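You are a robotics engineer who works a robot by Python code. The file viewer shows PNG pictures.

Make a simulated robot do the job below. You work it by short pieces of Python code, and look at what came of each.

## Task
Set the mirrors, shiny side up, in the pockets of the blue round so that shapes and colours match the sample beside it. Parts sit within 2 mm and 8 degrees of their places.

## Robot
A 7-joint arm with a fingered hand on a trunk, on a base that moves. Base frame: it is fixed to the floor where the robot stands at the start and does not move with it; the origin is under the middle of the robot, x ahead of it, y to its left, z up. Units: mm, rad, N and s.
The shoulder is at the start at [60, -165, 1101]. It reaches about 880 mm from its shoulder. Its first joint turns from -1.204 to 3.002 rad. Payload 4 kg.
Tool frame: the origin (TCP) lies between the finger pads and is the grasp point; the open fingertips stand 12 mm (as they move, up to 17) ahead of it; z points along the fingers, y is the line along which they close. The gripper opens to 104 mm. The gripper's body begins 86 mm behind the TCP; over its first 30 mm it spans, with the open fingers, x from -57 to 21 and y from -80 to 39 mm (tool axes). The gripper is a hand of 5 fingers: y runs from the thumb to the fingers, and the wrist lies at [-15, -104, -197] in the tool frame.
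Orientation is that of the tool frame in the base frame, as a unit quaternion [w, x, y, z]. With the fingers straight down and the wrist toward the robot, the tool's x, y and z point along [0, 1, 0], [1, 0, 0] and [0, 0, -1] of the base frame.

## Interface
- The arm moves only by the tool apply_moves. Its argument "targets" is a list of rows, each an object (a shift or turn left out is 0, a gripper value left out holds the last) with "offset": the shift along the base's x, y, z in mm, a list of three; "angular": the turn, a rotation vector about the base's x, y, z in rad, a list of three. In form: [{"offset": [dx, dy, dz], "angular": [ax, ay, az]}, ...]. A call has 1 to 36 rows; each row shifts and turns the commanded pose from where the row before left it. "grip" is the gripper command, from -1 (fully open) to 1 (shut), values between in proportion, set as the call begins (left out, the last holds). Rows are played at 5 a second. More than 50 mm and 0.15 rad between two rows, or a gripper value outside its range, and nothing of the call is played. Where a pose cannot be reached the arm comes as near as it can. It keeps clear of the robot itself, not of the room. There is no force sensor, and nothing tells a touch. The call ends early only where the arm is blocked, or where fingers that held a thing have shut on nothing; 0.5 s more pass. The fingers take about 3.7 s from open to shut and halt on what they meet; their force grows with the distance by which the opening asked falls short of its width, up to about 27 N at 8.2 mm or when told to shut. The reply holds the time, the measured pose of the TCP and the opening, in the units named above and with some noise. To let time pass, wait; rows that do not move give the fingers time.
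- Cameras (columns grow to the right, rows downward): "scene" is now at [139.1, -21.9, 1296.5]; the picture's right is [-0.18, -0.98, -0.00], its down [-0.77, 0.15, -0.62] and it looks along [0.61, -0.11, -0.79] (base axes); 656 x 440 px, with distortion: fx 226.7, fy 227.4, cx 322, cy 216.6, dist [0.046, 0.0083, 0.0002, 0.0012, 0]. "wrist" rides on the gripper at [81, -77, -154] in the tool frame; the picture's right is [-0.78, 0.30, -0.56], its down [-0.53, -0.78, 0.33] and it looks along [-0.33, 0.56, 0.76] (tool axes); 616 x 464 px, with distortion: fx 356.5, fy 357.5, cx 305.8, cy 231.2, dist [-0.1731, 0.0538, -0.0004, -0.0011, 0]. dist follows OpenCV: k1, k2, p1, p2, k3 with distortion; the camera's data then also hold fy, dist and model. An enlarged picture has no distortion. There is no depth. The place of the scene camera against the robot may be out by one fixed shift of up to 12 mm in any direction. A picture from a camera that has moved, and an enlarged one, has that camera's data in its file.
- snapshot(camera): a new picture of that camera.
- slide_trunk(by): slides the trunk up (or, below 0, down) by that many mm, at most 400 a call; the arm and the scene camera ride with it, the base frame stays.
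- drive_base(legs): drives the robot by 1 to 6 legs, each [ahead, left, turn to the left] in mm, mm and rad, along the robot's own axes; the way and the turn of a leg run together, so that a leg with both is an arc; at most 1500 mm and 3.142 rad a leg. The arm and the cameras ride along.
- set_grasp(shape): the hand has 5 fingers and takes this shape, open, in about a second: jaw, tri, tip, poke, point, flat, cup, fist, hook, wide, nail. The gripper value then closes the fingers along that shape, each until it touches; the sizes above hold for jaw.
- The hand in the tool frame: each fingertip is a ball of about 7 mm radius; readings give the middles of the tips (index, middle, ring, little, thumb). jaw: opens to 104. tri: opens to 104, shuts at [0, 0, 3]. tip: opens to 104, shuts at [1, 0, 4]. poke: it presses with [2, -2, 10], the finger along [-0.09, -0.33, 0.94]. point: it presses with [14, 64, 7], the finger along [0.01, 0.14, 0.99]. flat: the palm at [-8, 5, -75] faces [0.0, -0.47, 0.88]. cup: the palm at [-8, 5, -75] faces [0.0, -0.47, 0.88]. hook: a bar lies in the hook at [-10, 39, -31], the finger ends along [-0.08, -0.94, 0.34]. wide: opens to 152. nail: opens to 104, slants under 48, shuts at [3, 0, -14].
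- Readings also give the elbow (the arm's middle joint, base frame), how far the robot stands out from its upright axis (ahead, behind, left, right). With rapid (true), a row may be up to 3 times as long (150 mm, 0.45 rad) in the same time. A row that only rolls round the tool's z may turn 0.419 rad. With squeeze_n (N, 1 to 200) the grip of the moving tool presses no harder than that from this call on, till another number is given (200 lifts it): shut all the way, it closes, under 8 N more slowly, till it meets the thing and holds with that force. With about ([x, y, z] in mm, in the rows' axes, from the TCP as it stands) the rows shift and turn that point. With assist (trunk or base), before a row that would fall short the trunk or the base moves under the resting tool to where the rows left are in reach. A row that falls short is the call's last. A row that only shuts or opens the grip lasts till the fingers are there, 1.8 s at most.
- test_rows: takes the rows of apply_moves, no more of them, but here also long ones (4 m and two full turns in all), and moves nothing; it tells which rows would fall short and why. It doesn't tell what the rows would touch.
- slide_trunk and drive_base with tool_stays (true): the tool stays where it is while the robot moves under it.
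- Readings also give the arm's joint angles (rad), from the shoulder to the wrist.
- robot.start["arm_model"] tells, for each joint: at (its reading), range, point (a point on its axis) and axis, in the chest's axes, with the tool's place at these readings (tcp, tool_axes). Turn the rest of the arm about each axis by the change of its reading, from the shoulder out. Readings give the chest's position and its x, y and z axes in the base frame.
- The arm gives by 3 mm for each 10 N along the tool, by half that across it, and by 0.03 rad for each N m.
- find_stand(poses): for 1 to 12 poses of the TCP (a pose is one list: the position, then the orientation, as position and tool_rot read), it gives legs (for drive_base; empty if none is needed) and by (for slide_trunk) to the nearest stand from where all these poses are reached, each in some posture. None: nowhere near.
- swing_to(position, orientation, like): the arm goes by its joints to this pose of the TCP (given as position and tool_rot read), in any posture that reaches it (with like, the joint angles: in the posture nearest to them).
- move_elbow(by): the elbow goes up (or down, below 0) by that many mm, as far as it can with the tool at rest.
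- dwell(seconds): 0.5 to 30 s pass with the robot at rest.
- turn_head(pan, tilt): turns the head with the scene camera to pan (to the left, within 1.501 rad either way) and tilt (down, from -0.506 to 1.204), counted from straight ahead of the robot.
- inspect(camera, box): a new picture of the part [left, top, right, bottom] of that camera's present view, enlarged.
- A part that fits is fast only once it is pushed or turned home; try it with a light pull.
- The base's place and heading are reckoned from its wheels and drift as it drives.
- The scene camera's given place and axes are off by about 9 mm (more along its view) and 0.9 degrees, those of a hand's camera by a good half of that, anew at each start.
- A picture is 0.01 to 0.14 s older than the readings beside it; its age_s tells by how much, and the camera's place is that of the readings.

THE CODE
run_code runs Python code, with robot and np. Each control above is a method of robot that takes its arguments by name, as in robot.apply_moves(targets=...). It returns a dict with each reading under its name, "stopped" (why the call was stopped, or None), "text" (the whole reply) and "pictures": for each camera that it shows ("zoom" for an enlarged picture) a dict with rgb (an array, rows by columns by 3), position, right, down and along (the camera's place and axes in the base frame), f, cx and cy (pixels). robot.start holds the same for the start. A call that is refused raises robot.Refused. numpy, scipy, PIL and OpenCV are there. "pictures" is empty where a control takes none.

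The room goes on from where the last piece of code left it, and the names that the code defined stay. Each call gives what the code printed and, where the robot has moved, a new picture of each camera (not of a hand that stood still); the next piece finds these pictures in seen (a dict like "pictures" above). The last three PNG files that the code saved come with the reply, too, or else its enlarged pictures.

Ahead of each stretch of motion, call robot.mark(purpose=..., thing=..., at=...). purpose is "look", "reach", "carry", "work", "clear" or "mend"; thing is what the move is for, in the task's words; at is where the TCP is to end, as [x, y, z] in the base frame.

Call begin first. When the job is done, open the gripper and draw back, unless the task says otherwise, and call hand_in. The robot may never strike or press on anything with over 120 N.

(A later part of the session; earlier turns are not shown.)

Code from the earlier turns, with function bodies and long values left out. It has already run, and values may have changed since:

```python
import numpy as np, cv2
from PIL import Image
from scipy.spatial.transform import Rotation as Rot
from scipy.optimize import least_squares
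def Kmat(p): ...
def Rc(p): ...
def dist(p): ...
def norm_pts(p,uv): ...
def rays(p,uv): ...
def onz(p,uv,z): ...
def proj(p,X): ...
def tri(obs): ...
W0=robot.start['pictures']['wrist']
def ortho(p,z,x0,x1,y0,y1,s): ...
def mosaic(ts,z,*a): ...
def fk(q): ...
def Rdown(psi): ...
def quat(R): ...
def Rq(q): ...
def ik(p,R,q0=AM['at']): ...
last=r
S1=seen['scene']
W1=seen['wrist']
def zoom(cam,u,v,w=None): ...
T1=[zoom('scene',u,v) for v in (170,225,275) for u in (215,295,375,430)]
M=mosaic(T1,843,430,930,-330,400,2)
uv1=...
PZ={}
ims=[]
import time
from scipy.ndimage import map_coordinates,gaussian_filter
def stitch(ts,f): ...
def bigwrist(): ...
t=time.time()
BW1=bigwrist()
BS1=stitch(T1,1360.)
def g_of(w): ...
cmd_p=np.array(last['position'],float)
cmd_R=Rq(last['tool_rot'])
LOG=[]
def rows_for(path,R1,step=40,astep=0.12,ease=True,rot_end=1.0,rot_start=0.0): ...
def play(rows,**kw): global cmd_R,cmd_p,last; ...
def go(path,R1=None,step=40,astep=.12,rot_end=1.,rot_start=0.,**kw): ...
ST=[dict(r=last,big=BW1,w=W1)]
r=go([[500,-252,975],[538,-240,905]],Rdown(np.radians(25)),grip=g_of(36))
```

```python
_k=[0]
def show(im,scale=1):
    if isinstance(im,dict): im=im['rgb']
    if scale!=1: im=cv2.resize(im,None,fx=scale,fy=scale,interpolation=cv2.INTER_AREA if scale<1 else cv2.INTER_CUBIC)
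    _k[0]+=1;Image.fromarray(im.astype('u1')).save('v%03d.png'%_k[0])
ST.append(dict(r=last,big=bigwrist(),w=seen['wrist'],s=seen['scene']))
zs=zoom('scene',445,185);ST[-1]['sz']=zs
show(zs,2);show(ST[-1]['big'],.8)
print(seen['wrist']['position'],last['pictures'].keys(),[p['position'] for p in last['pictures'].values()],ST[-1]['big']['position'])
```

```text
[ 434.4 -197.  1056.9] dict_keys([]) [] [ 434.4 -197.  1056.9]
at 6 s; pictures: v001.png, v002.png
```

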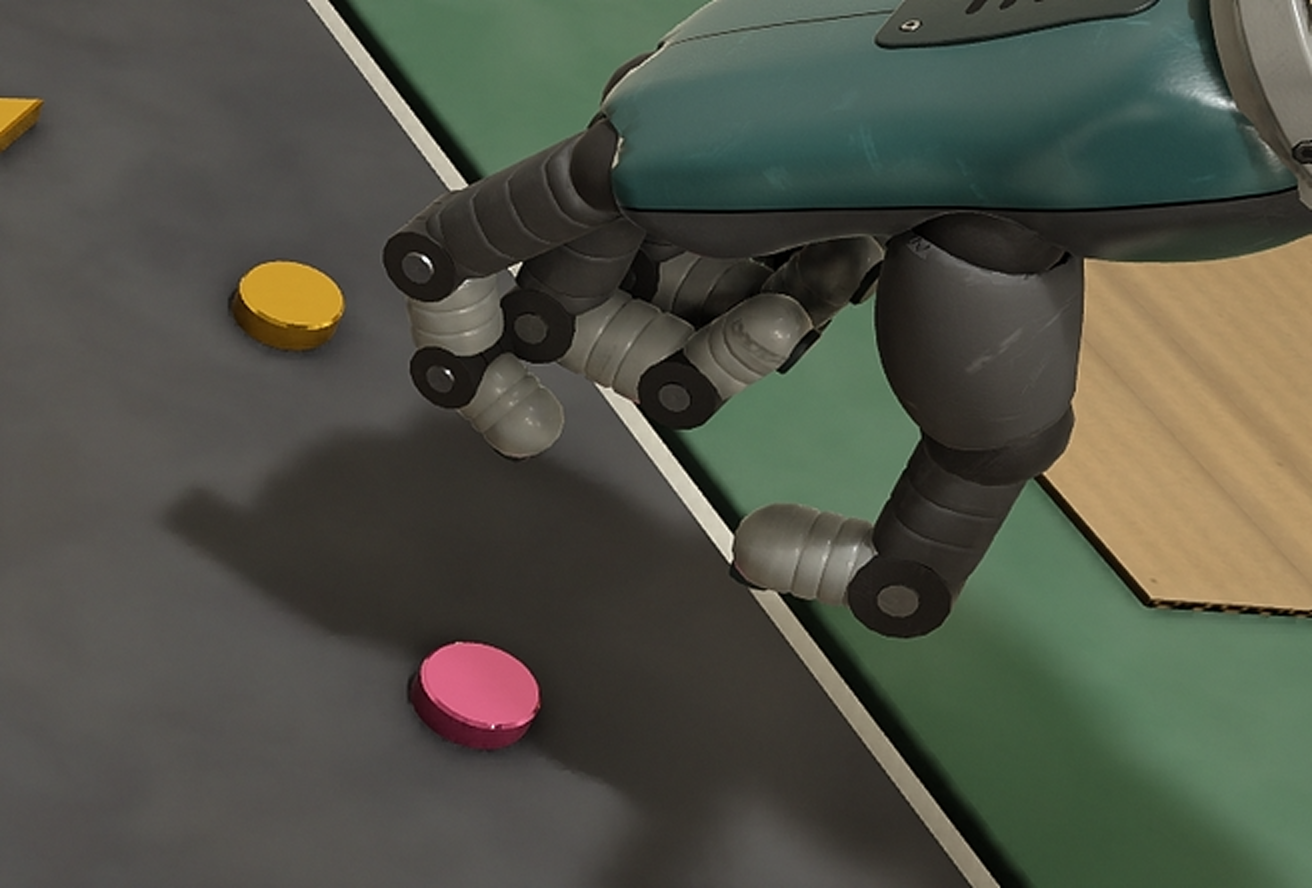

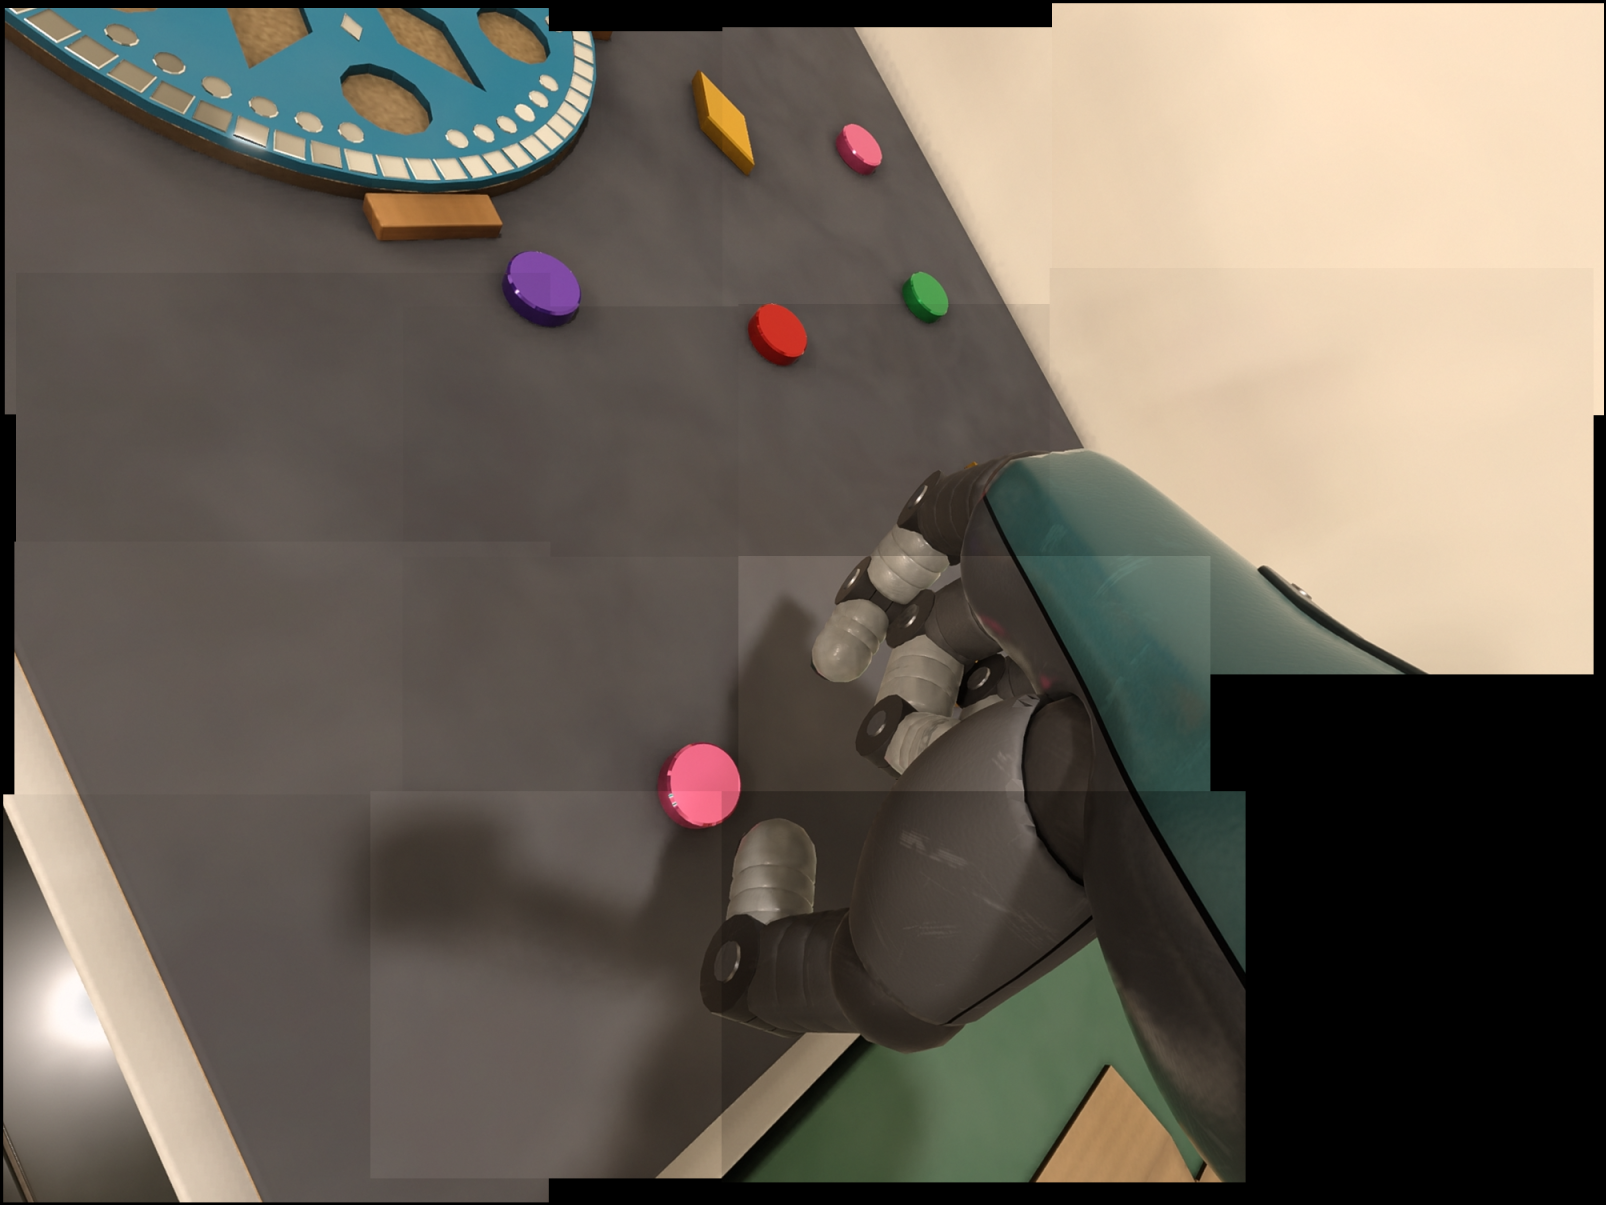

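```python
from scipy.spatial import ConvexHull
def cam(p,pos=None,R=None):
    q=dict(p)
    if pos is not None:
        q['position']=np.array(pos);q['right'],q['down'],q['along']=R.T
    return q
def pj(p,X):
    c=(np.asarray(X,float).reshape(-1,3)-p['position'])@np.array([p['right'],p['down'],p['along']]).T
    return c[:,:2]/c[:,2:]*p['f']+[p['cx'],p['cy']]
def outline(uv,n=48,corner=0):
    P=uv[ConvexHull(uv).vertices];Q=np.roll(P,-1,0);d=Q-P;L=np.linalg.norm(d,axis=1);s=np.r_[0,np.cumsum(L)]
    t=(np.arange(n)+.5)/n*s[-1];i=np.searchsorted(s,t)-1;fr=(t-s[i])/L[i]
    pts=P[i]+d[i]*fr[:,None];nr=np.c_[d[i,1],-d[i,0]]/L[i,None]
    k=(fr>corner)&(fr<1-corner)
    return pts[k],nr[k]
def prof(p,pts,nr,rg):
    t=np.arange(-rg-3,rg+3.01,.25);xy=pts[:,None]+nr[:,None]*t[None,:,None]
    h,w=p['rgb'].shape[:2]
    ok=(xy[...,0].min(1)>1)&(xy[...,0].max(1)<w-2)&(xy[...,1].min(1)>1)&(xy[...,1].max(1)<h-2)
    v=np.stack([map_coordinates(p['rgb'][...,c],[xy[...,1],xy[...,0]],order=1,output=float) for c in range(3)],-1)
    ok&=(v.sum(-1).min(1)>0.5)
    return t,v,ok
from scipy.ndimage import gaussian_filter1d
def edges(p,uv,rg=4,n=48,corner=0,thr=4,test=None):
    pts,nr=outline(uv,n,corner);t,v,ok=prof(p,pts,nr,rg)
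    g=np.linalg.norm(gaussian_filter1d(v,3,axis=1,order=1),axis=-1)*4
    g[:,:12]=0;g[:,-12:]=0
    gw=g*np.exp(-.5*(t/(rg*.9))**2);j=gw.argmax(1);I=np.arange(len(j))
    for _ in range(4): j=np.where(g[I,j+1]>g[I,j],j+1,np.where(g[I,j-1]>g[I,j],j-1,j))
    ok&=(g[I,j]>thr)&(j>12)&(j<len(t)-13)
    if test is not None: ok&=test(v[I,np.clip(j-11,0,len(t)-1)],v[I,np.clip(j+11,0,len(t)-1)])
    return (pts+nr*t[j,None])[ok],nr[ok]
def eres(uv,E): return (E[0]*E[1]).sum(1)-(E[1]@uv.T).max(1)
def ring(r,z,n=48,a0=0): a=a0+np.arange(n)*2*np.pi/n;return np.c_[r*np.cos(a),r*np.sin(a),np.full(n,z)]
def rh(a,b,z): return np.array([[a,0,z],[0,b,z],[-a,0,z],[0,-b,z]],float)
def Rz(a): c,s=np.cos(a),np.sin(a);return np.array([[c,-s,0],[s,c,0],[0,0,1.]])
D=dict(r=12.4,h=9.,bv=1.,a=24.7,b=11.1,pr=13.6,pR=70.3,pa=25.5,pb=11.7,pD=47.,zt=843.,cx=606.,cy=61.7,th=-0.198,zm=834.)
def isdia(n): return n[0] in 'SG'
def shape(n,D):
    h,bv=D['h'],D['bv']
    if isdia(n):
        a,b=D['a'],D['b'];k=1-bv/(a*b/np.hypot(a,b));return np.vstack([rh(a,b,0),rh(a,b,h-bv),rh(a*k,b*k,h)])
    return np.vstack([ring(D['r'],0),ring(D['r'],h-bv),ring(D['r']-bv,h)])
def piece(n,x,D): return shape(n,D)@Rz(x[2]).T+[x[0],x[1],D['zm']]
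def pocket_c(k,D):
    a=D['th']-k*np.pi/6;R=D['pR'] if k%2 else D['pD'];return np.array([D['cx']+R*np.cos(a),D['cy']+R*np.sin(a),D['zt']]),a
A0=[0.]
def pocket(k,D):
    c,a=pocket_c(k,D)
    return (ring(D['pr'],0,12,A0[0]) if k%2 else rh(D['pa'],D['pb'],0))@Rz(a).T+c
def m2b(u,v): return [930-v/2,400-u/2]
PC=dict(S1=m2b(200,606)+[-17],pu1=m2b(341,673)+[0],g1=m2b(360,768)+[0],S2=m2b(573,253)+[30],S3=m2b(697,251)+[-53],G1=m2b(684,126)+[-89],G2=m2b(851,382)+[-94],pk1=m2b(903,214)+[0],g2=m2b(1069,272)+[0],G3=m2b(1274,373)+[-83],pu2=m2b(953,660)+[0],pk2=m2b(1275,788)+[0],red=m2b(1044,489)+[0],gold=m2b(1351,549)+[0])
PC={k:np.array([v[0],v[1],np.radians(v[2])]) for k,v in PC.items()}
def draw(p,polys,E=(),sc=1,box=None,col=(255,0,0)):
    im=p['rgb'];o=np.zeros(2)
    if box is not None:
        box=[max(0,int(b)) for b in box];im=im[box[1]:box[3],box[0]:box[2]];o=np.array(box[:2])
    im=cv2.resize(im,None,fx=sc,fy=sc,interpolation=cv2.INTER_CUBIC).copy();T=lambda u:(((u-o+.5)*sc-.5)*16).round().astype('i4')
    for uv in polys:
        cv2.polylines(im,[T(uv[ConvexHull(uv).vertices])],True,col,1,cv2.LINE_AA,4)
    for e in E:
        for q in T(e[0]): cv2.circle(im,tuple(map(int,q)),24,(0,255,255),-1,cv2.LINE_AA,4)
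    return im
show(draw(BS1,[pj(BS1,pocket(k,D)) for k in range(12)]+[pj(BS1,piece(n,x,D)) for n,x in PC.items()],sc=2,box=(600,120,1260,720)))
show(ortho(BS1,843,515,697,-29,153,6)[0])
a=zoom('scene',437,183,30);b=zoom('scene',457,194,30)
show(np.hstack([a['rgb'],b['rgb']]))
```

```text
at 6 s; pictures: v003.png, v004.png, v005.png
```

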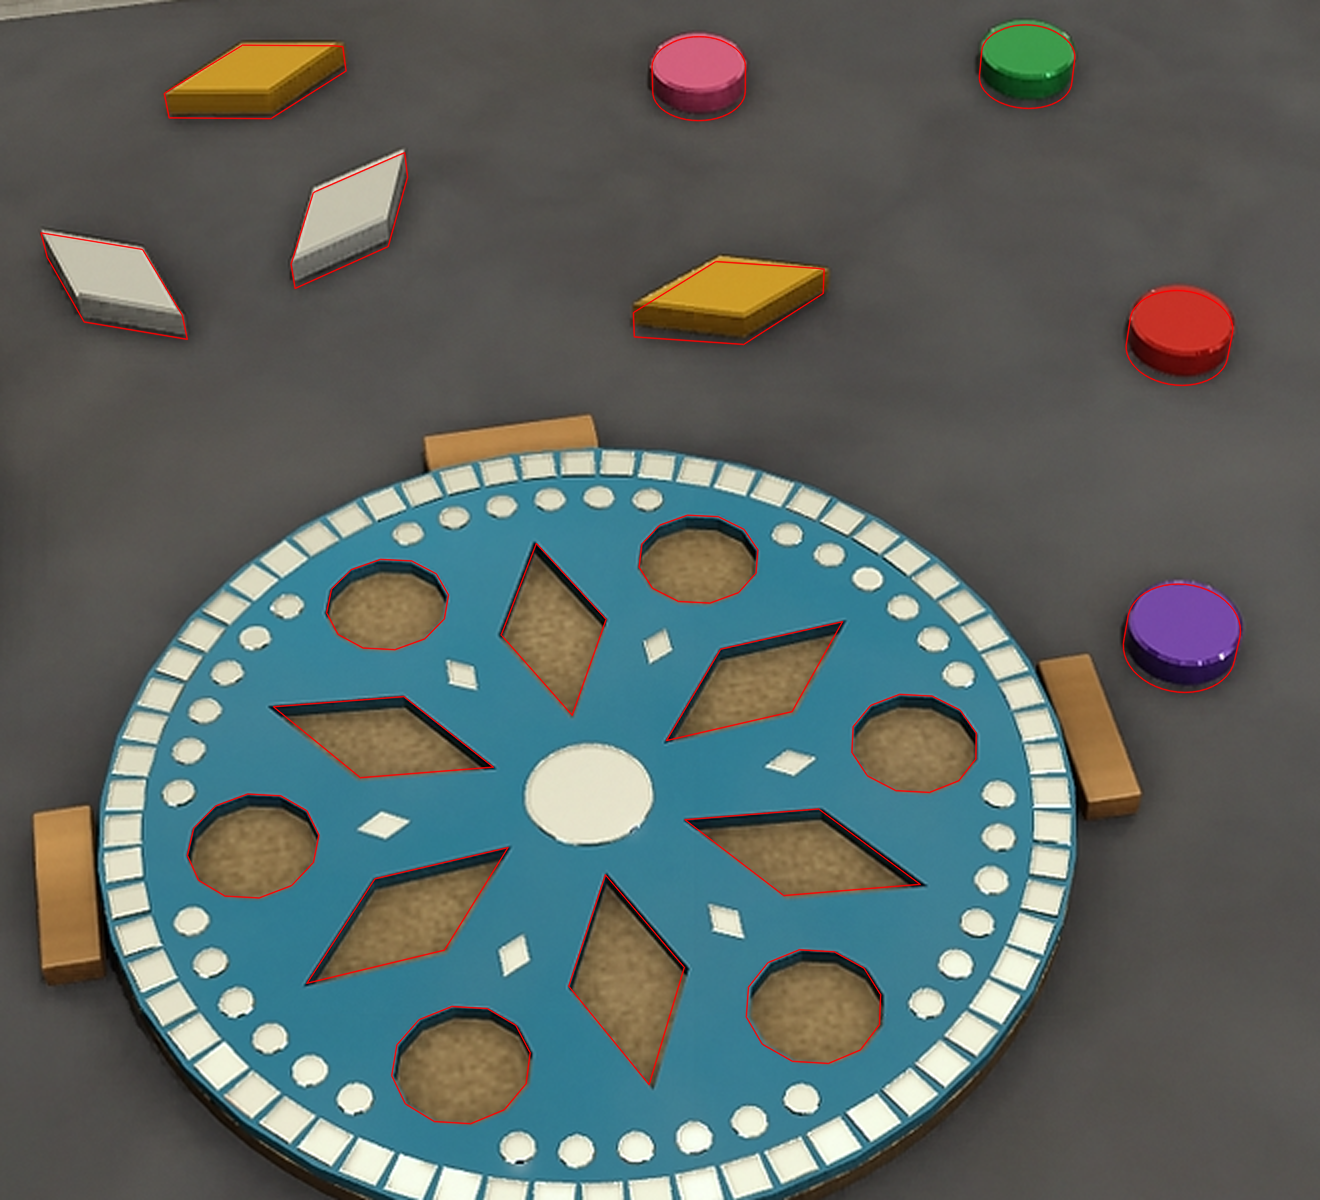

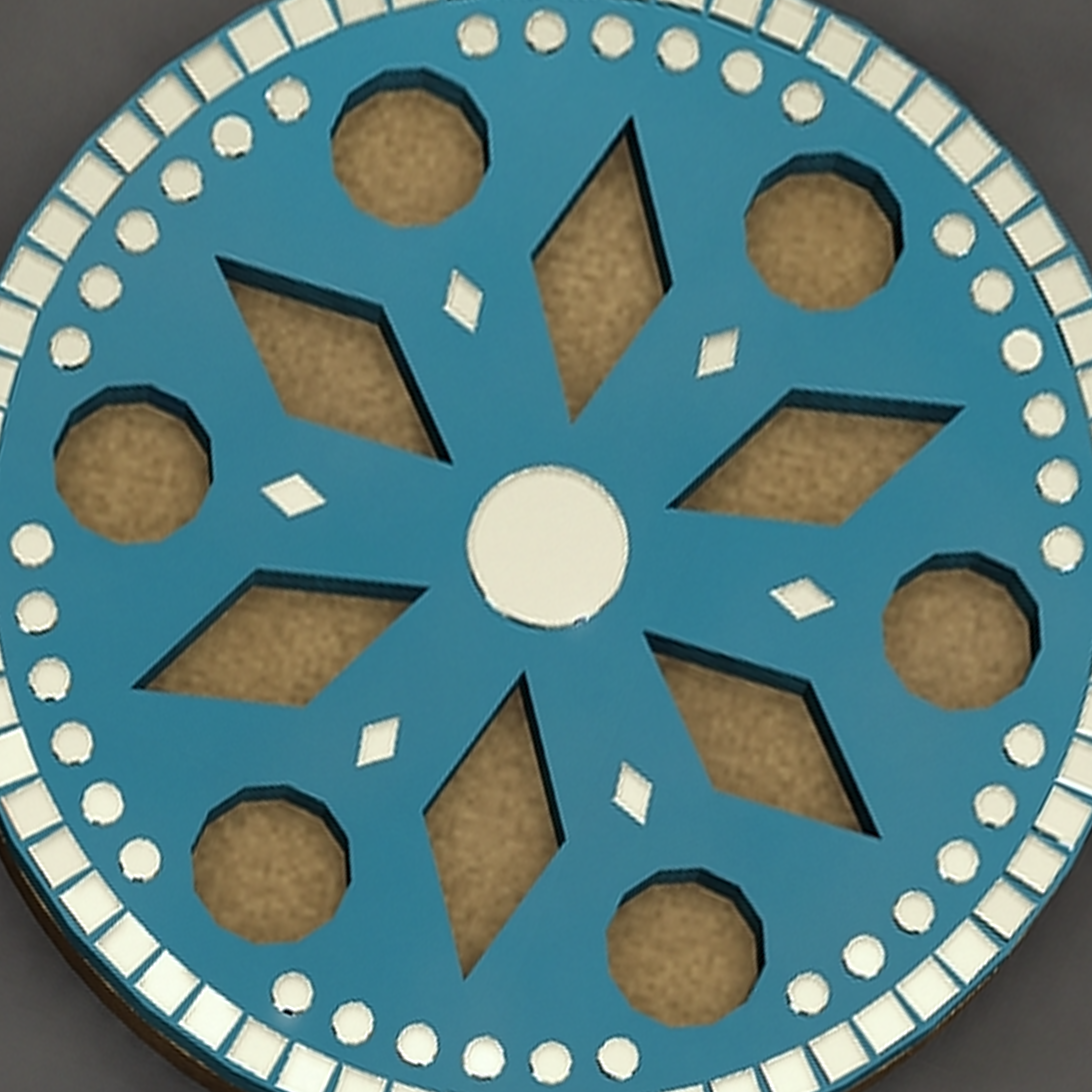

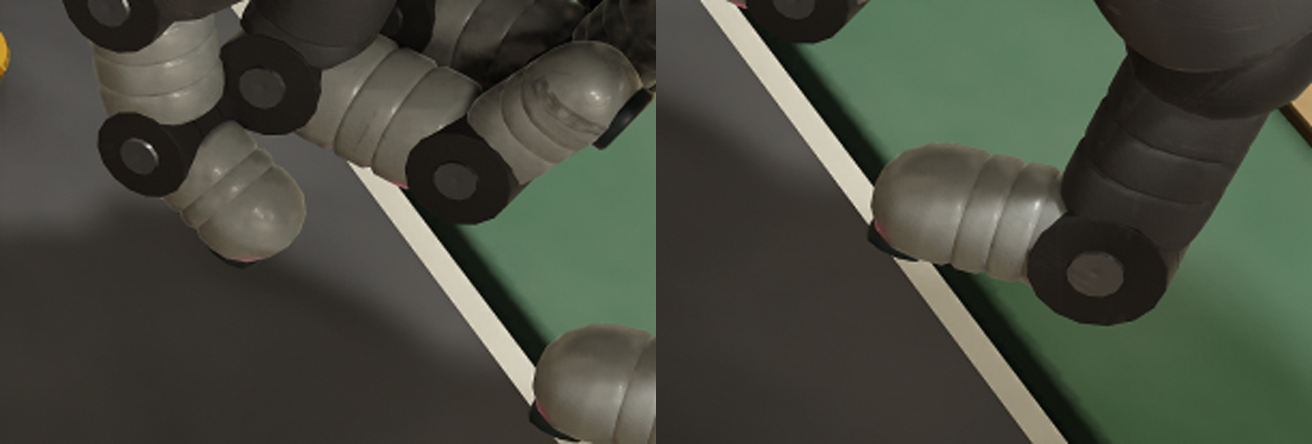

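```python
# nominal hand-eye
def tool_of(st): return np.array(st['r']['position'],float),Rq(st['r']['tool_rot'])
for st in ST:
    t,R=tool_of(st);print(R.T@(st['big']['position']-t),Rot.from_matrix(R.T@Rc(st['big'])).as_rotvec())
t,R=np.array(robot.start['position']),Rq(robot.start['tool_rot']);print(R.T@(W0['position']-t),Rot.from_matrix(R.T@Rc(W0)).as_rotvec())
print(S1['position'],ST[1]['s']['position'],Rot.from_matrix(Rc(S1)@Rc(ST[1]['s']).T).as_rotvec()*1000)
def corr(p,x):
    R=Rc(p);return cam(p,p['position']+R@x[:3],R@Rot.from_rotvec(x[3:6]/1000).as_matrix())
B2=ST[1]['big']
ob=[(B2,'w',n,np.array(u)/.8) for n,u in dict(pk2=(706,784),pu2=(546,283),red=(782,331),g2=(928,294),pk1=(862,146),G2=(728,118)).items()]
ob+=[(W1,'w',n,np.array(u)) for n,u in dict(pk2=(176,158.5),gold=(226,108),G3=(218,59.5),red=(135,44.5),g2=(169,9.5),pu2=(73.5,67)).items()]
nm=sorted({o[2] for o in ob})
ob+=[(BS1,'s',n,pj(BS1,[*PC[n][:2],843])[0]) for n in nm]
t,R=tool_of(ST[1]);ft=np.array(ST[1]['r']['fingertips'])[[0,4]]@R.T+t
def f(x):
    X={n:np.r_[x[13+2*i:15+2*i],x[12]] for i,n in enumerate(nm)};c={'w':x[:6],'s':x[6:12]}
    r=[(proj(corr(p,c[k]),X[n])[0]-u)/p['f']*700 for p,k,n,u in ob]
    r.append((proj(corr(B2,c['w']),ft)-np.array([(841,653),(776,857)])/.8).ravel()/4)
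    r.append((proj(corr(zs,c['s']),ft)-np.array([(526,420),(777,548)])/2).ravel()/2)
    return np.concatenate(r+[x[:3]/4,x[3:6]/7,x[6:9]/9,x[9:12]/12])
s=least_squares(f,np.r_[np.zeros(12),843,np.concatenate([PC[n][:2] for n in nm])])
print(s.x[:13],dict(zip(nm,s.x[13:].reshape(-1,2))));print(s.fun.round(1))
print(np.sqrt(np.diag(np.linalg.inv(s.jac.T@s.jac)))[:13])
XW=s.x[:6].copy();XS=s.x[6:12].copy();ztop=s.x[12]
```

```text
[  82.915  -78.739 -153.8  ] [-0.672  0.675  2.504]
[  82.373  -76.597 -153.   ] [-0.677  0.673  2.509]
[  80.182  -77.027 -154.7  ] [-0.673  0.672  2.507]
[ 274.2  167.8 1296.5] [ 276.1  167.6 1296.4] [-0.499 -1.239  0.163]
[  4.323  -1.507  -0.372  -1.226   0.107  -5.911  -3.944  -5.507   3.386   5.344  -0.258 -11.528 841.062] {'G2': array([755.527, -26.672]), 'G3': array([ 763.565, -241.481]), 'g2': array([ 812.464, -136.565]), 'gold': array([ 675.075, -281.984]), 'pk1': array([840.174, -52.041]), 'pk2': array([ 552.1  , -243.664]), 'pu2': array([614.305, -78.552]), 'red': array([ 702.435, -125.052])}
[ 0.2 -0.3 -0.   0.2  0.   0.  -0.2  0.1  0.2 -0.3 -0.2 -0.1 -0.   0.7 -0.2  0.5  0.1  0.3 -0.2 -0.1  0.2 -0.4  0.2 -0.4  0.3 -0.6 -0.3 -0.1  0.1
  0.2 -0.3 -0.5  0.3  0.2  0.   0.1 -0.3  0.5  0.2 -0.2 -0.9 -1.   0.8  0.8 -1.4  0.9  1.3 -0.8  1.1 -0.4 -0.1 -0.2  0.  -0.8 -0.4 -0.6  0.4  0.4
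 -0.  -1. ]
[0.711 1.082 1.719 3.711 2.187 3.069 4.308 3.739 3.901 5.558 6.898 4.186 1.724]
at 6 s; pictures: none, as the robot has not moved
```

```python
print(ST[1]['r']['position'],ST[1]['r']['tool_rot'],B2['position'],B2['along'].tolist())
for i in range(2):
    r=robot.dwell(seconds=0.5);p=zoom('wrist',265,311);sp=robot.snapshot(camera='scene')['pictures']['scene']
    m=(p['rgb'][...,0].astype(int)-p['rgb'][...,1])>50;yy,xx=np.nonzero(m)
    print(r['position'],r['tool_rot'],r['width'],r['fingertips'][0],r['fingertips'][4],r['joint angles'],r['chest position'],'|',p['position'],p['along'].tolist(),sp['position'],(xx.mean()-p['cx'])/p['f']*245,(yy.mean()-p['cy'])/p['f']*245)
    ST[1].setdefault('more',[]).append((r,p))
show(p)
```

```text
[538.4, -238.4, 903.5] [-0.002, 0.536, 0.844, 0.001] [ 434.4 -197.  1056.9] [0.6444, -0.0653, -0.7619]
[538.6, -238.4, 903.6] [-0.002, 0.536, 0.844, 0.001] 36.2 [2.1, 25.4, -14.1] [0.9, -26.3, -15.6] [1.23, 1.534, -1.216, 1.812, 1.822, -0.991, -0.443] [141.9, 212.8, 1102.3] | [ 434.6 -197.1 1056.9] [0.6444, -0.0651, -0.7619] [ 276.2  167.6 1296.3] -29.27808296035218 55.91806190660427
[538.6, -238.4, 903.6] [-0.002, 0.536, 0.844, 0.001] 36.2 [2.1, 25.4, -14.1] [0.9, -26.3, -15.6] [1.23, 1.534, -1.216, 1.812, 1.822, -0.991, -0.443] [141.9, 212.8, 1102.3] | [ 434.6 -197.  1056.9] [0.6444, -0.065, -0.7619] [ 276.2  167.6 1296.3] -29.241295765252765 55.99953742151979
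at 7 s; pictures: scene, wrist, v006.png
```

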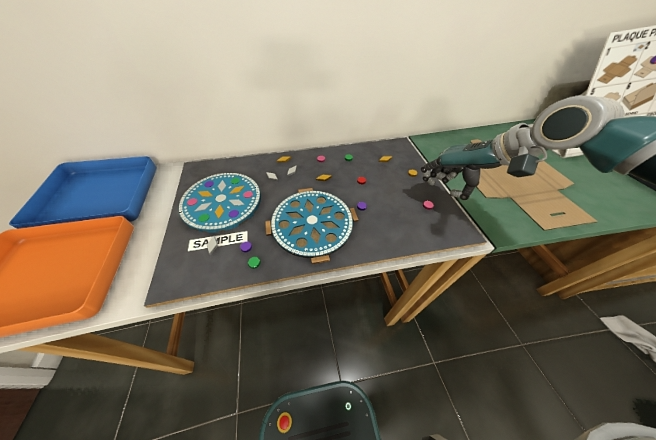

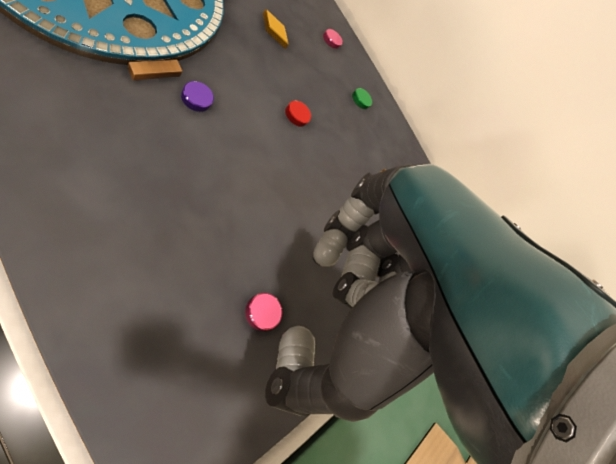

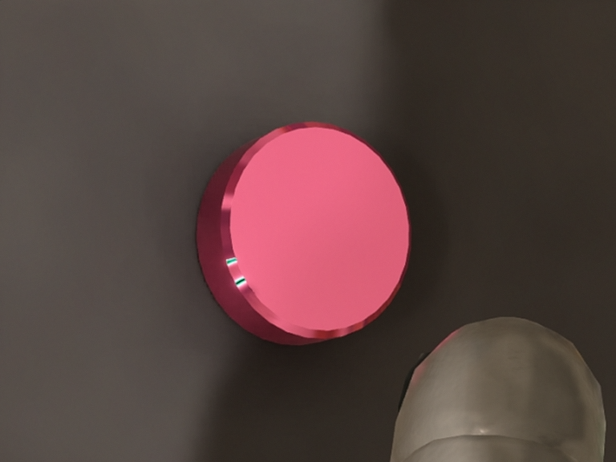

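```python
HE_t=np.array([81.5,-77.3,-153.9]);HE_R=Rot.from_rotvec([-0.674,0.673,2.507]).as_matrix()
def toolcam(p):
    R=Rc(p)@HE_R.T;return p['position']-R@HE_t,R
# re-seed the map through the corrected scene camera
c=corr(BS1,XS)
for n in PC:
    a=onz(c,pj(BS1,[[*PC[n][:2],843],[PC[n][0]+20*np.cos(PC[n][2]),PC[n][1]+20*np.sin(PC[n][2]),843]]),ztop)
    PC[n]=np.r_[a[0,:2],np.arctan2(*(a[1]-a[0])[1::-1])]
a=onz(c,pj(BS1,[[D['cx'],D['cy'],843],pocket_c(0,D)[0]]),ztop)
D.update(cx=a[0,0],cy=a[0,1],th=np.arctan2(*(a[1]-a[0])[1::-1]),zt=ztop,h=7.5,zm=ztop-7.,bv=.8,ri=7.3,rt=8.3,fx=0.,fy=0.,fz=0.)
i=np.arange(400);sph=np.c_[np.sqrt(1-(1-(2*i+1)/400)**2)*np.cos(i*2.39996),np.sqrt(1-(1-(2*i+1)/400)**2)*np.sin(i*2.39996),1-(2*i+1)/400]
def ballpts(c,r,o):
    d=c-o;L=np.linalg.norm(d);d/=L;u=np.cross(d,[0,0,1.]);u/=np.linalg.norm(u);v=np.cross(d,u);g=ring(r/np.sqrt(1-r*r/L/L),0,72)
    return c+g[:,:1]*u+g[:,1:2]*v
def model(o,D,PC,c):
    k=o['what']
    if isinstance(k,str): return piece(k,PC[k],D)
    if isinstance(k,tuple):
        t,R=o['tool'];return ballpts(t+R@(np.array(k[1])+[D['fx'],D['fy'],D['fz']]),D[k[0]],c['position'])
    return pocket(k,D)
def sat(v): return (v.max(-1)-v.min(-1))/(v.max(-1)+8)
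def isblue(v): return (v[:,2]>v[:,0]+18)&(v[:,1]>v[:,0]+12)
def test_for(k):
    if isinstance(k,str): return (lambda a,b:(sat(a)>.33)&(sat(b)<.3)) if k[0]!='S' else (lambda a,b:(a.sum(-1)>b.sum(-1)+20)&(sat(b)<.3))
    if isinstance(k,tuple): return None
    return lambda a,b:isblue(b)
VIEWS={'s1':dict(p=BS1,kind='s',x=np.zeros(6)),'w0':dict(p=BW1,kind='w',x=np.zeros(6)),'w1':dict(p=B2,kind='w',x=np.zeros(6)),'s2':dict(p=zs,kind='s',x=np.zeros(6))}
def vcam(v,p=None,XW_=None,XS_=None,x=None):
    V=VIEWS[v];X=(XW if XW_ is None else XW_) if V['kind']=='w' else (XS if XS_ is None else XS_)
    return corr(V['p'] if p is None else p,X+(V['x'] if x is None else x))
OBS=[]
def addobs(v,what,p=None,**kw): OBS.append(dict(v=v,what=what,p=p or VIEWS[v]['p'],**kw));return OBS[-1]
for n in PC:
    addobs('s1',n)
for k in range(12): addobs('s1',k)
for n in ['pk2','gold','G3','red','g2','pu2']: addobs('w0',n)
for n in ['pk2','pu2','red','g2','pk1','G2',3,2]: addobs('w1',n)
for n in ['pk2','gold']: addobs('s2',n)
tp=ST[1]['r']['fingertips']
addobs('w1',('ri',tp[0]),tool=toolcam(B2),arc=(120,75));addobs('w1',('rt',tp[4]),tool=toolcam(B2),arc=(-70,65))
addobs('s2',('ri',tp[0]),tool=toolcam(B2),arc=(25,50));addobs('s2',('rt',tp[4]),tool=toolcam(B2),arc=(-135,50))
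def findedges(o,rg):
    c=vcam(o['v'],o['p']);k=o['what'];uv=pj(c,model(o,D,PC,c))
    poly=(isinstance(k,str) and isdia(k)) or (isinstance(k,int) and k%2==0)
    E=edges(c,uv,rg,48,.12 if poly else 0,test=test_for(k))
    if 'arc' in o:
        a,w=np.radians(o['arc']);m=E[1]@[np.cos(a),np.sin(a)]>np.cos(w);E=(E[0][m],E[1][m])
    o['E']=E
def BA(free=None,vp=(.15,.3),verbose=True):
    global XW,XS
    dk=list(D) if free is None else free;pn=list(PC);vn=list(VIEWS)
    x0=np.r_[XW,XS,[D[k] for k in dk],np.concatenate([PC[n] for n in pn]),np.concatenate([VIEWS[v]['x'] for v in vn])]
    i0=12+len(dk);i1=i0+3*len(pn)
    def un(x):
        d=dict(D);d.update(zip(dk,x[12:i0]));return d,dict(zip(pn,x[i0:i1].reshape(-1,3))),dict(zip(vn,x[i1:].reshape(-1,6)))
    def f(x,split=False):
        d,pc,vx=un(x);r=[];cs={v:vcam(v,None,x[:6],x[6:12],vx[v]) for v in vn}
        for o in OBS:
            c=dict(cs[o['v']]);c.update({k:o['p'][k] for k in('f','cx','cy')})
            r.append(eres(pj(c,model(o,d,pc,c)),o['E'])*min(1,1200/c['f'])*(.5 if isinstance(o['what'],tuple) else 1) if len(o['E'][0]) else np.zeros(0))
        if split: return r
        r=np.concatenate(r);r=np.sign(r)*np.sqrt(np.log1p((r/.6)**2))*.6
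        return np.r_[r,x[:3]/4,x[3:6]/7,x[6:9]/9,x[9:12]/12,np.array([d['fx'],d['fy'],d['fz']])/1.2,(x[12:i1]-x0[12:i1])/30,(x[i1:].reshape(-1,6)/np.repeat(vp,3)).ravel()]
    s=least_squares(f,x0,x_scale='jac',max_nfev=25)
    XW=s.x[:6].copy();XS=s.x[6:12].copy();d,pc,vx=un(s.x);D.update(d);PC.update(pc)
    for v in vn: VIEWS[v]['x']=vx[v]
    if verbose:
        sd=np.sqrt(np.diag(np.linalg.pinv(s.jac.T@s.jac)))
        print('XW',XW,sd[:6],'\nXS',XS);print({k:(round(float(D[k]),3),round(float(e),2)) for k,e in zip(dk,sd[12:i0])})
        for v in vn: print(v,vx[v])
        print([(o['v'],o['what'][0] if isinstance(o['what'],tuple) else o['what'],len(r),round(float(np.median(abs(r))),2)) for o,r in zip(OBS,f(s.x,True)) if len(r)])
for it,rg in enumerate([7,4,2.5]):
    for o in OBS: findedges(o,rg)
    BA(verbose=it==2)
print(PC)
def showobs(os,size=320,ncol=4):
    ims=[]
    for o in os:
        c=vcam(o['v'],o['p']);uv=pj(c,model(o,D,PC,c));m=(uv.max(0)+uv.min(0))/2;h=int((uv.max(0)-uv.min(0)).max()*.65)
        im=draw(c,[uv],[o['E']],size/2/h,[m[0]-h,m[1]-h,m[0]+h,m[1]+h]);out=np.zeros((size,size,3),'u1');im=im[:size,:size];out[:im.shape[0],:im.shape[1]]=im;ims.append(out)
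    while len(ims)%ncol: ims.append(ims[0]*0)
    show(np.vstack([np.hstack(ims[i:i+ncol]) for i in range(0,len(ims),ncol)]))
showobs([o for o in OBS if o['v'] in('w1','s2')]+[OBS[6],OBS[14]])
```

```text
XW [ 4.245 -1.273  1.559  0.349 -3.552 -2.241] [0.988 0.889 1.094 2.069 1.284 2.478] 
XS [-5.811 -4.538  5.982  6.078  3.228 -9.527]
{'r': (12.28, 0.05), 'h': (7.709, 0.27), 'bv': (0.582, 0.31), 'a': (25.128, 0.15), 'b': (10.153, 0.09), 'pr': (13.547, 0.05), 'pR': (70.261, 0.2), 'pa': (26.531, 30.0), 'pb': (12.088, 0.05), 'pD': (47.174, 0.15), 'zt': (844.295, 1.25), 'cx': (615.38, 0.92), 'cy': (61.792, 0.98), 'th': (-0.186, 0.0), 'zm': (834.673, 1.26), 'ri': (8.002, 0.37), 'rt': (7.645, 0.32), 'fx': (0.387, 0.81), 'fy': (0.144, 0.95), 'fz': (0.099, 1.14)}
s1 [ 0.019  0.    -0.    -0.001  0.055  0.004]
w0 [ 0.011 -0.008  0.017 -0.184  0.001  0.284]
w1 [-0.007 -0.005 -0.012  0.157 -0.004 -0.277]
s2 [-0.014  0.001 -0.    -0.001 -0.044 -0.02 ]
[('s1', 'S1', 26, 0.33), ('s1', 'pu1', 47, 0.28), ('s1', 'g1', 46, 0.2), ('s1', 'S2', 36, 0.33), ('s1', 'S3', 36, 0.42), ('s1', 'G1', 38, 0.37), ('s1', 'G2', 36, 0.27), ('s1', 'pk1', 46, 0.23), ('s1', 'g2', 46, 0.23), ('s1', 'G3', 36, 0.33), ('s1', 'pu2', 43, 0.21), ('s1', 'pk2', 44, 0.22), ('s1', 'red', 47, 0.18), ('s1', 'gold', 44, 0.21), ('s1', 0, 37, 0.08), ('s1', 1, 48, 0.0), ('s1', 2, 36, 0.08), ('s1', 3, 48, 0.0), ('s1', 4, 36, 0.07), ('s1', 5, 48, 0.01), ('s1', 6, 38, 0.09), ('s1', 7, 48, 0.01), ('s1', 8, 36, 0.07), ('s1', 9, 48, 0.0), ('s1', 10, 36, 0.07), ('s1', 11, 48, 0.0), ('w0', 'pk2', 46, 0.25), ('w0', 'gold', 47, 0.22), ('w0', 'G3', 37, 0.22), ('w0', 'red', 47, 0.24), ('w0', 'g2', 47, 0.17), ('w0', 'pu2', 45, 0.34), ('w1', 'pk2', 33, 0.27), ('w1', 'pu2', 44, 0.5), ('w1', 'red', 47, 0.27), ('w1', 'g2', 48, 0.22), ('w1',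 'pk1', 46, 0.3), ('w1', 'G2', 35, 0.35), ('w1', 3, 48, 0.02), ('w1', 2, 22, 0.12), ('s2', 'pk2', 46, 0.21), ('s2', 'gold', 45, 0.22), ('w1', 'ri', 13, 0.3), ('w1', 'rt', 17, 0.19), ('s2', 'ri', 13, 0.32), ('s2', 'rt', 14, 0.36)]
{'S1': array([635.377, 300.33 ,  -0.246]), 'pu1': array([602.494, 229.141,   0.457]), 'g1': array([555.555, 219.637,   0.138]), 'S2': array([814.5  , 113.65 ,   0.497]), 'S3': array([817.539,  52.401,  -0.879]), 'G1': array([879.768,  58.526,  -1.523]), 'G2': array([753.172, -26.62 ,  -1.695]), 'pk1': array([838.26 , -52.064,   0.386]), 'g2': array([ 810.752, -136.413,   -0.459]), 'G3': array([ 760.952, -241.551,   -1.546]), 'pu2': array([613.224, -78.533,  -0.909]), 'pk2': array([ 551.073, -242.083,   -0.518]), 'red': array([ 700.866, -124.497,   -0.109]), 'gold': array([ 672.819, -280.815,    0.007])}
at 7 s; pictures: v007.png
```

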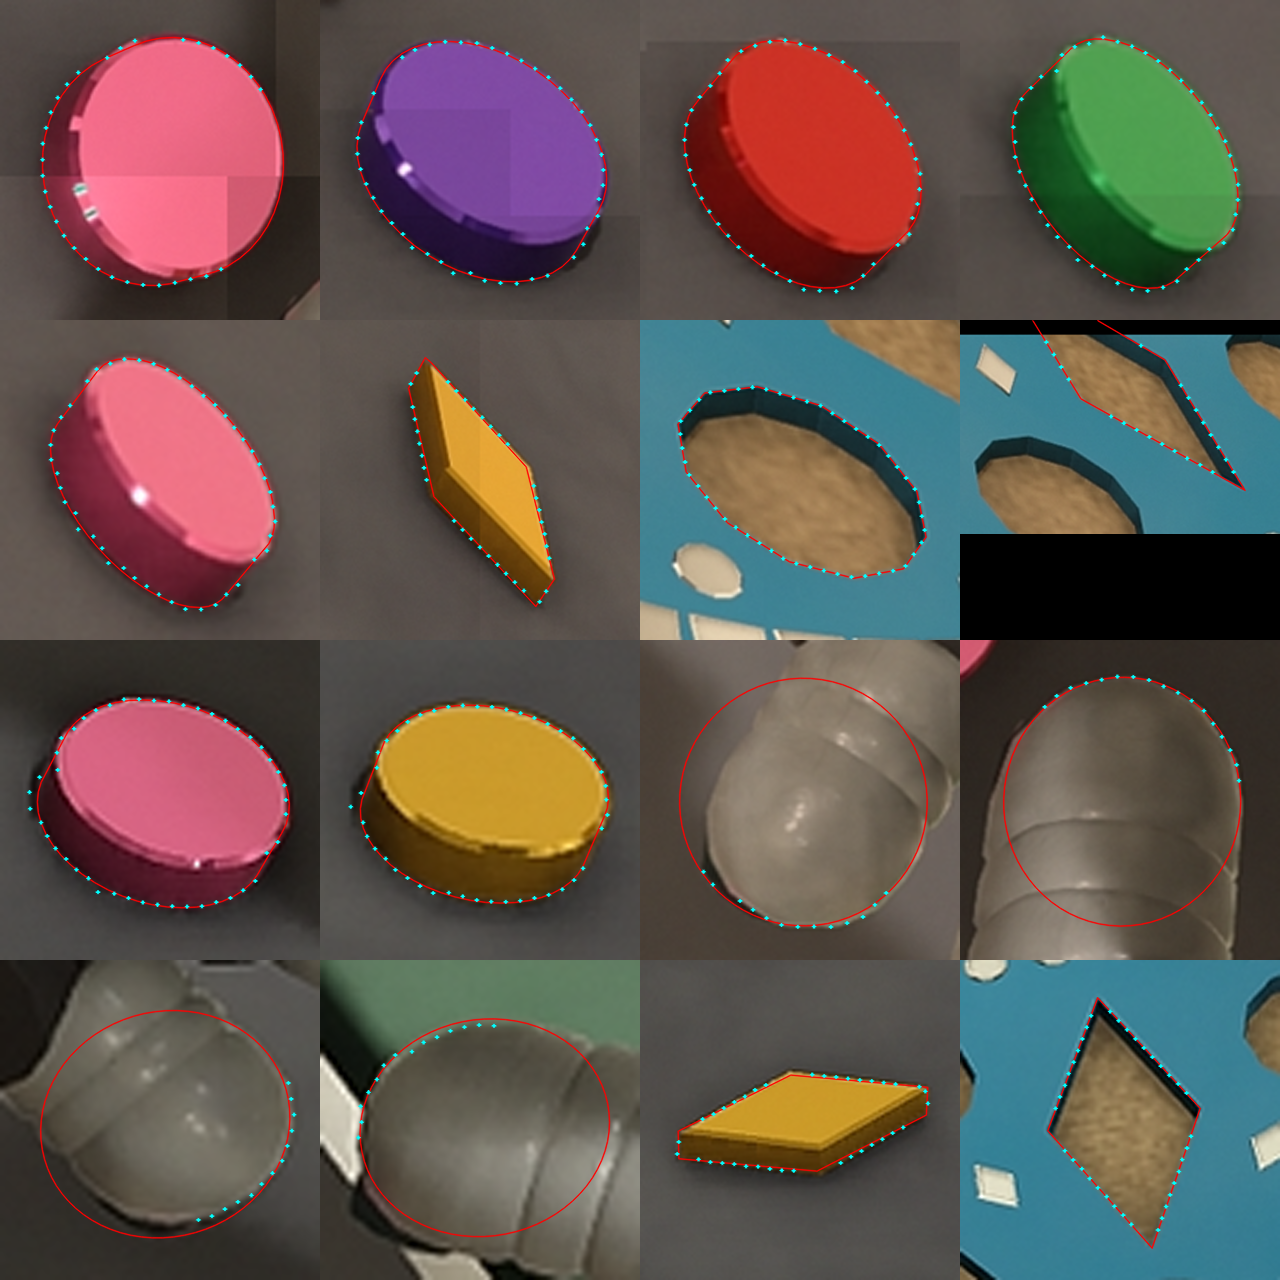

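```python
def eres(uv,E):
    P=uv[cv2.convexHull(uv.astype('f4'),returnPoints=False).ravel()];d=np.roll(P,-1,0)-P;n=np.c_[d[:,1],-d[:,0]];n/=np.linalg.norm(n,axis=1)[:,None]+1e-12
    if ((P-P.mean(0))*n).sum()<0:n=-n
    return (E[0]@n.T-(P*n).sum(1)).max(1)
def edges(p,uv,rg=4,n=48,corner=0,thr=3,test=None,chroma=False):
    pts,nr=outline(uv,n,corner);t,v,ok=prof(p,pts,nr,rg)
    vv=v-.75*v.mean(-1,keepdims=True) if chroma else v
    g=np.linalg.norm(gaussian_filter1d(vv,3,axis=1,order=1),axis=-1)*4
    g[:,:12]=0;g[:,-12:]=0
    gw=g*np.exp(-.5*(t/(rg*.9))**2)*((g>=np.roll(g,1,1))&(g>=np.roll(g,-1,1)))
    if test is not None: gw=gw*test(np.roll(v,9,1).reshape(-1,3),np.roll(v,-9,1).reshape(-1,3)).reshape(g.shape)
    j=np.clip(gw.argmax(1),1,len(t)-2);I=np.arange(len(j))
    ok&=(g[I,j]>thr)&(j>12)&(j<len(t)-13)&(gw[I,j]>0)
    a,b,c=g[I,j-1],g[I,j],g[I,j+1];dj=np.clip(.5*(a-c)/(a-2*b+c-1e-9),-.5,.5)
    return (pts+nr*(t[j]+.25*dj)[:,None])[ok],nr[ok]
def findedges(o,rg):
    c=vcam(o['v'],o['p']);k=o['what'];uv=pj(c,model(o,D,PC,c))
    poly=(isinstance(k,str) and isdia(k)) or (isinstance(k,int) and k%2==0)
    E=edges(c,uv,rg,48,.12 if poly else 0,test=test_for(k),chroma=isinstance(k,str) and k[0]!='S')
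    if 'arc' in o:
        a,w=np.radians(o['arc']);m=E[1]@[np.cos(a),np.sin(a)]>np.cos(w);E=(E[0][m],E[1][m])
    o['E']=E
OBS[-4]['arc']=(120,95);OBS[-3]['arc']=(-80,80);OBS[-2]['arc']=(25,75);OBS[-1]['arc']=(-140,50)
D.update(ri=6.9,rt=7.7,b=11.,a=24.7)
for it,rg in enumerate([7,5,3,2.5]):
    for o in OBS: findedges(o,rg)
    BA(free=[k for k in D if k not in('ri','rt')] if it<2 else None,verbose=it==3)
print(PC)
showobs([o for o in OBS if o['v'] in('w1','s2')][-4:]+[OBS[6],OBS[14],OBS[3],OBS[0]])
```

```text
XW [ 4.388 -1.195  2.081  0.461 -4.379 -2.027] [0.952 0.836 1.08  1.898 1.139 2.235] 
XS [-6.434 -4.42   5.899  5.821  2.935 -9.512]
{'r': (12.391, 0.04), 'h': (7.674, 0.24), 'bv': (0.869, 0.27), 'a': (25.048, 0.14), 'b': (11.26, 0.13), 'pr': (13.578, 0.04), 'pR': (70.391, 0.19), 'pa': (26.457, 0.21), 'pb': (12.183, 0.09), 'pD': (47.264, 0.15), 'zt': (843.369, 1.25), 'cx': (616.053, 0.9), 'cy': (62.421, 0.86), 'th': (-0.186, 0.0), 'zm': (833.788, 1.25), 'ri': (7.15, 0.18), 'rt': (7.895, 0.17), 'fx': (0.455, 0.77), 'fy': (-0.101, 0.93), 'fz': (0.096, 1.14)}
s1 [ 0.02   0.002 -0.005  0.001  0.06   0.011]
w0 [ 0.014 -0.003 -0.005 -0.186  0.021  0.347]
w1 [-0.009  0.002  0.009  0.186 -0.031 -0.349]
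s2 [-0.02  -0.002  0.006  0.003 -0.056 -0.015]
[('s1', 'S1', 25, 0.62), ('s1', 'pu1', 47, 0.14), ('s1', 'g1', 47, 0.13), ('s1', 'S2', 36, 0.46), ('s1', 'S3', 32, 0.13), ('s1', 'G1', 38, 0.05), ('s1', 'G2', 38, 0.06), ('s1', 'pk1', 47, 0.1), ('s1', 'g2', 48, 0.07), ('s1', 'G3', 35, 0.07), ('s1', 'pu2', 45, 0.11), ('s1', 'pk2', 47, 0.13), ('s1', 'red', 47, 0.08), ('s1', 'gold', 46, 0.09), ('s1', 0, 37, 0.03), ('s1', 1, 48, 0.06), ('s1', 2, 36, 0.05), ('s1', 3, 48, 0.05), ('s1', 4, 36, 0.04), ('s1', 5, 48, 0.07), ('s1', 6, 38, 0.06), ('s1', 7, 48, 0.06), ('s1', 8, 36, 0.04), ('s1', 9, 48, 0.05), ('s1', 10, 36, 0.03), ('s1', 11, 48, 0.06), ('w0', 'pk2', 47, 0.21), ('w0', 'gold', 45, 0.13), ('w0', 'G3', 39, 0.08), ('w0', 'red', 47, 0.09), ('w0', 'g2', 48, 0.12), ('w0', 'pu2', 47, 0.24), ('w1', 'pk2', 27, 0.34), ('w1', 'pu2', 46, 0.32), ('w1', 'red', 47, 0.09), ('w1', 'g2', 47, 0.13), ('w1', 'pk1', 48, 0.11), ('w1', 'G2', 34, 0.09), ('w1', 3, 48, 0.05), ('w1', 2, 22, 0.06), ('s2', 'pk2', 45, 0.13), ('s2', 'gold', 47, 0.06), ('w1', 'ri', 13, 0.61), ('w1', 'rt', 21, 0.19), ('s2', 'ri', 20, 0.15), ('s2', 'rt', 13, 0.63)]
{'S1': array([636.141, 301.437,  -0.237]), 'pu1': array([603.269, 230.029,   0.488]), 'g1': array([556.306, 220.637,   0.166]), 'S2': array([815.639, 114.32 ,   0.495]), 'S3': array([818.781,  52.296,  -0.899]), 'G1': array([880.96 ,  59.197,  -1.508]), 'G2': array([754.102, -26.255,  -1.689]), 'pk1': array([839.385, -51.644,   0.334]), 'g2': array([ 811.986, -136.208,   -0.332]), 'G3': array([ 761.881, -241.45 ,   -1.552]), 'pu2': array([614.066, -78.162,  -0.998]), 'pk2': array([ 551.709, -242.099,   -0.066]), 'red': array([ 701.795, -124.267,   -0.162]), 'gold': array([ 673.644, -280.851,    0.005])}
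at 7 s; pictures: v008.png
```

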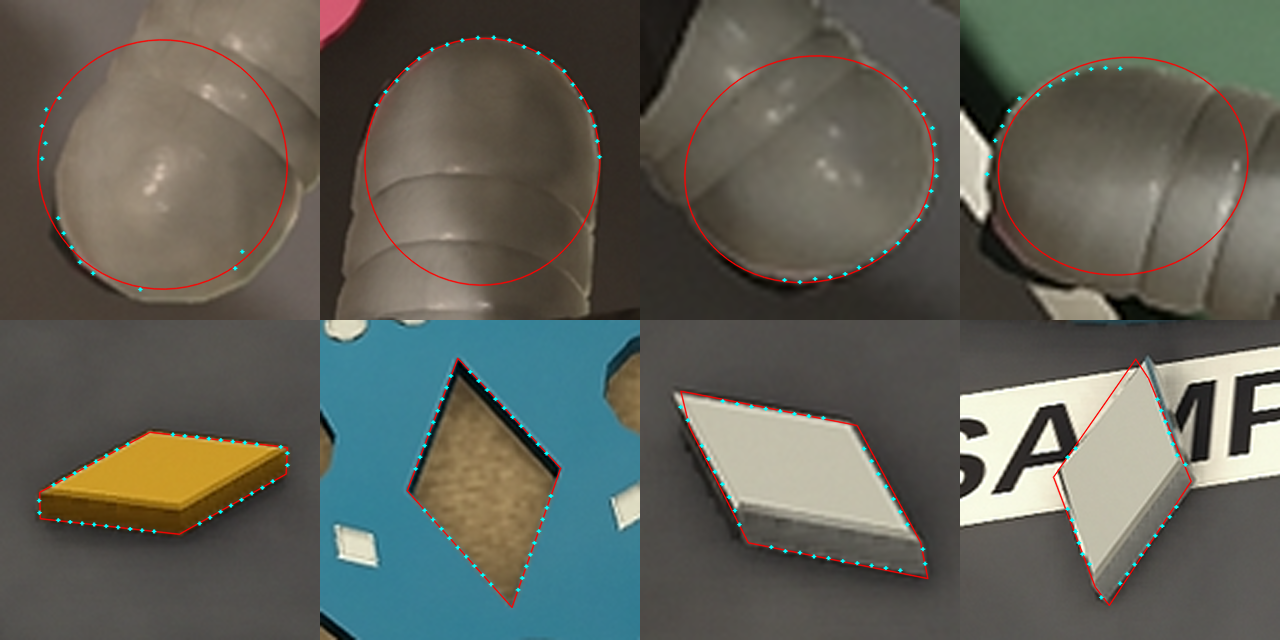

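```python
t,R=toolcam(B2)
for n,a,b in [('thumbIP',(728,961),(897,600)),('DIP',(853,580),(440,377)),('PIP',(919,497),(418,265)),('midDIP',(877,724),(675,397)),('midPIP',(911,618),(531,327))]:
    X,e=tri([(vcam('w1'),np.array(a)/.8),(vcam('s2'),np.array(b)/2)]);print(n,R.T@(X-t),e)
print('toolcam',t,'cmd',cmd_p,Rot.from_matrix(R@cmd_R.T).as_rotvec())
tgt=np.r_[PC['pk2'][:2],D['zm']-6.3+13]-R@np.array([2,-.5,0])
robot.mark(purpose="reach",thing="pink round mirror",at=[552,-243,829])
r=go([cmd_p+(tgt-t)*[.9,.9,.6],cmd_p+tgt-t],step=22)
p=zoom('wrist',308,300);print(toolcam(p)[0],tgt);show(p)
ps=zoom('scene',428,200);show(ps,2)
```

```text
thumbIP [  6.423 -48.008 -19.325] [0.1382800729753821, 0.13828007297528838]
DIP [  6.237  42.092 -17.237] [0.02395836121246154, 0.02395836121262287]
PIP [  9.053  54.18  -40.186] [0.0023065305803009716, 0.0023065305803398094]
midDIP [ -3.109   3.597 -30.124] [0.06732940822873698, 0.06732940822863474]
midPIP [ -4.874  33.109 -28.789] [0.24726648144582752, 0.2472664814457336]
toolcam [ 538.686 -237.693  902.721] cmd [ 538. -240.  905.] [ 0.003  0.001 -0.   ]
t 8.4 cmd [ 552.321 -246.008  842.761] meas [551.1, -244.3, 841.4] rot err [0.005 0.004 0.003] w 36.2 stopped None
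[ 550.947 -242.123  841.356] [ 553.007 -243.701  840.481]
at 8 s; pictures: scene, wrist, v009.png, v010.png
```

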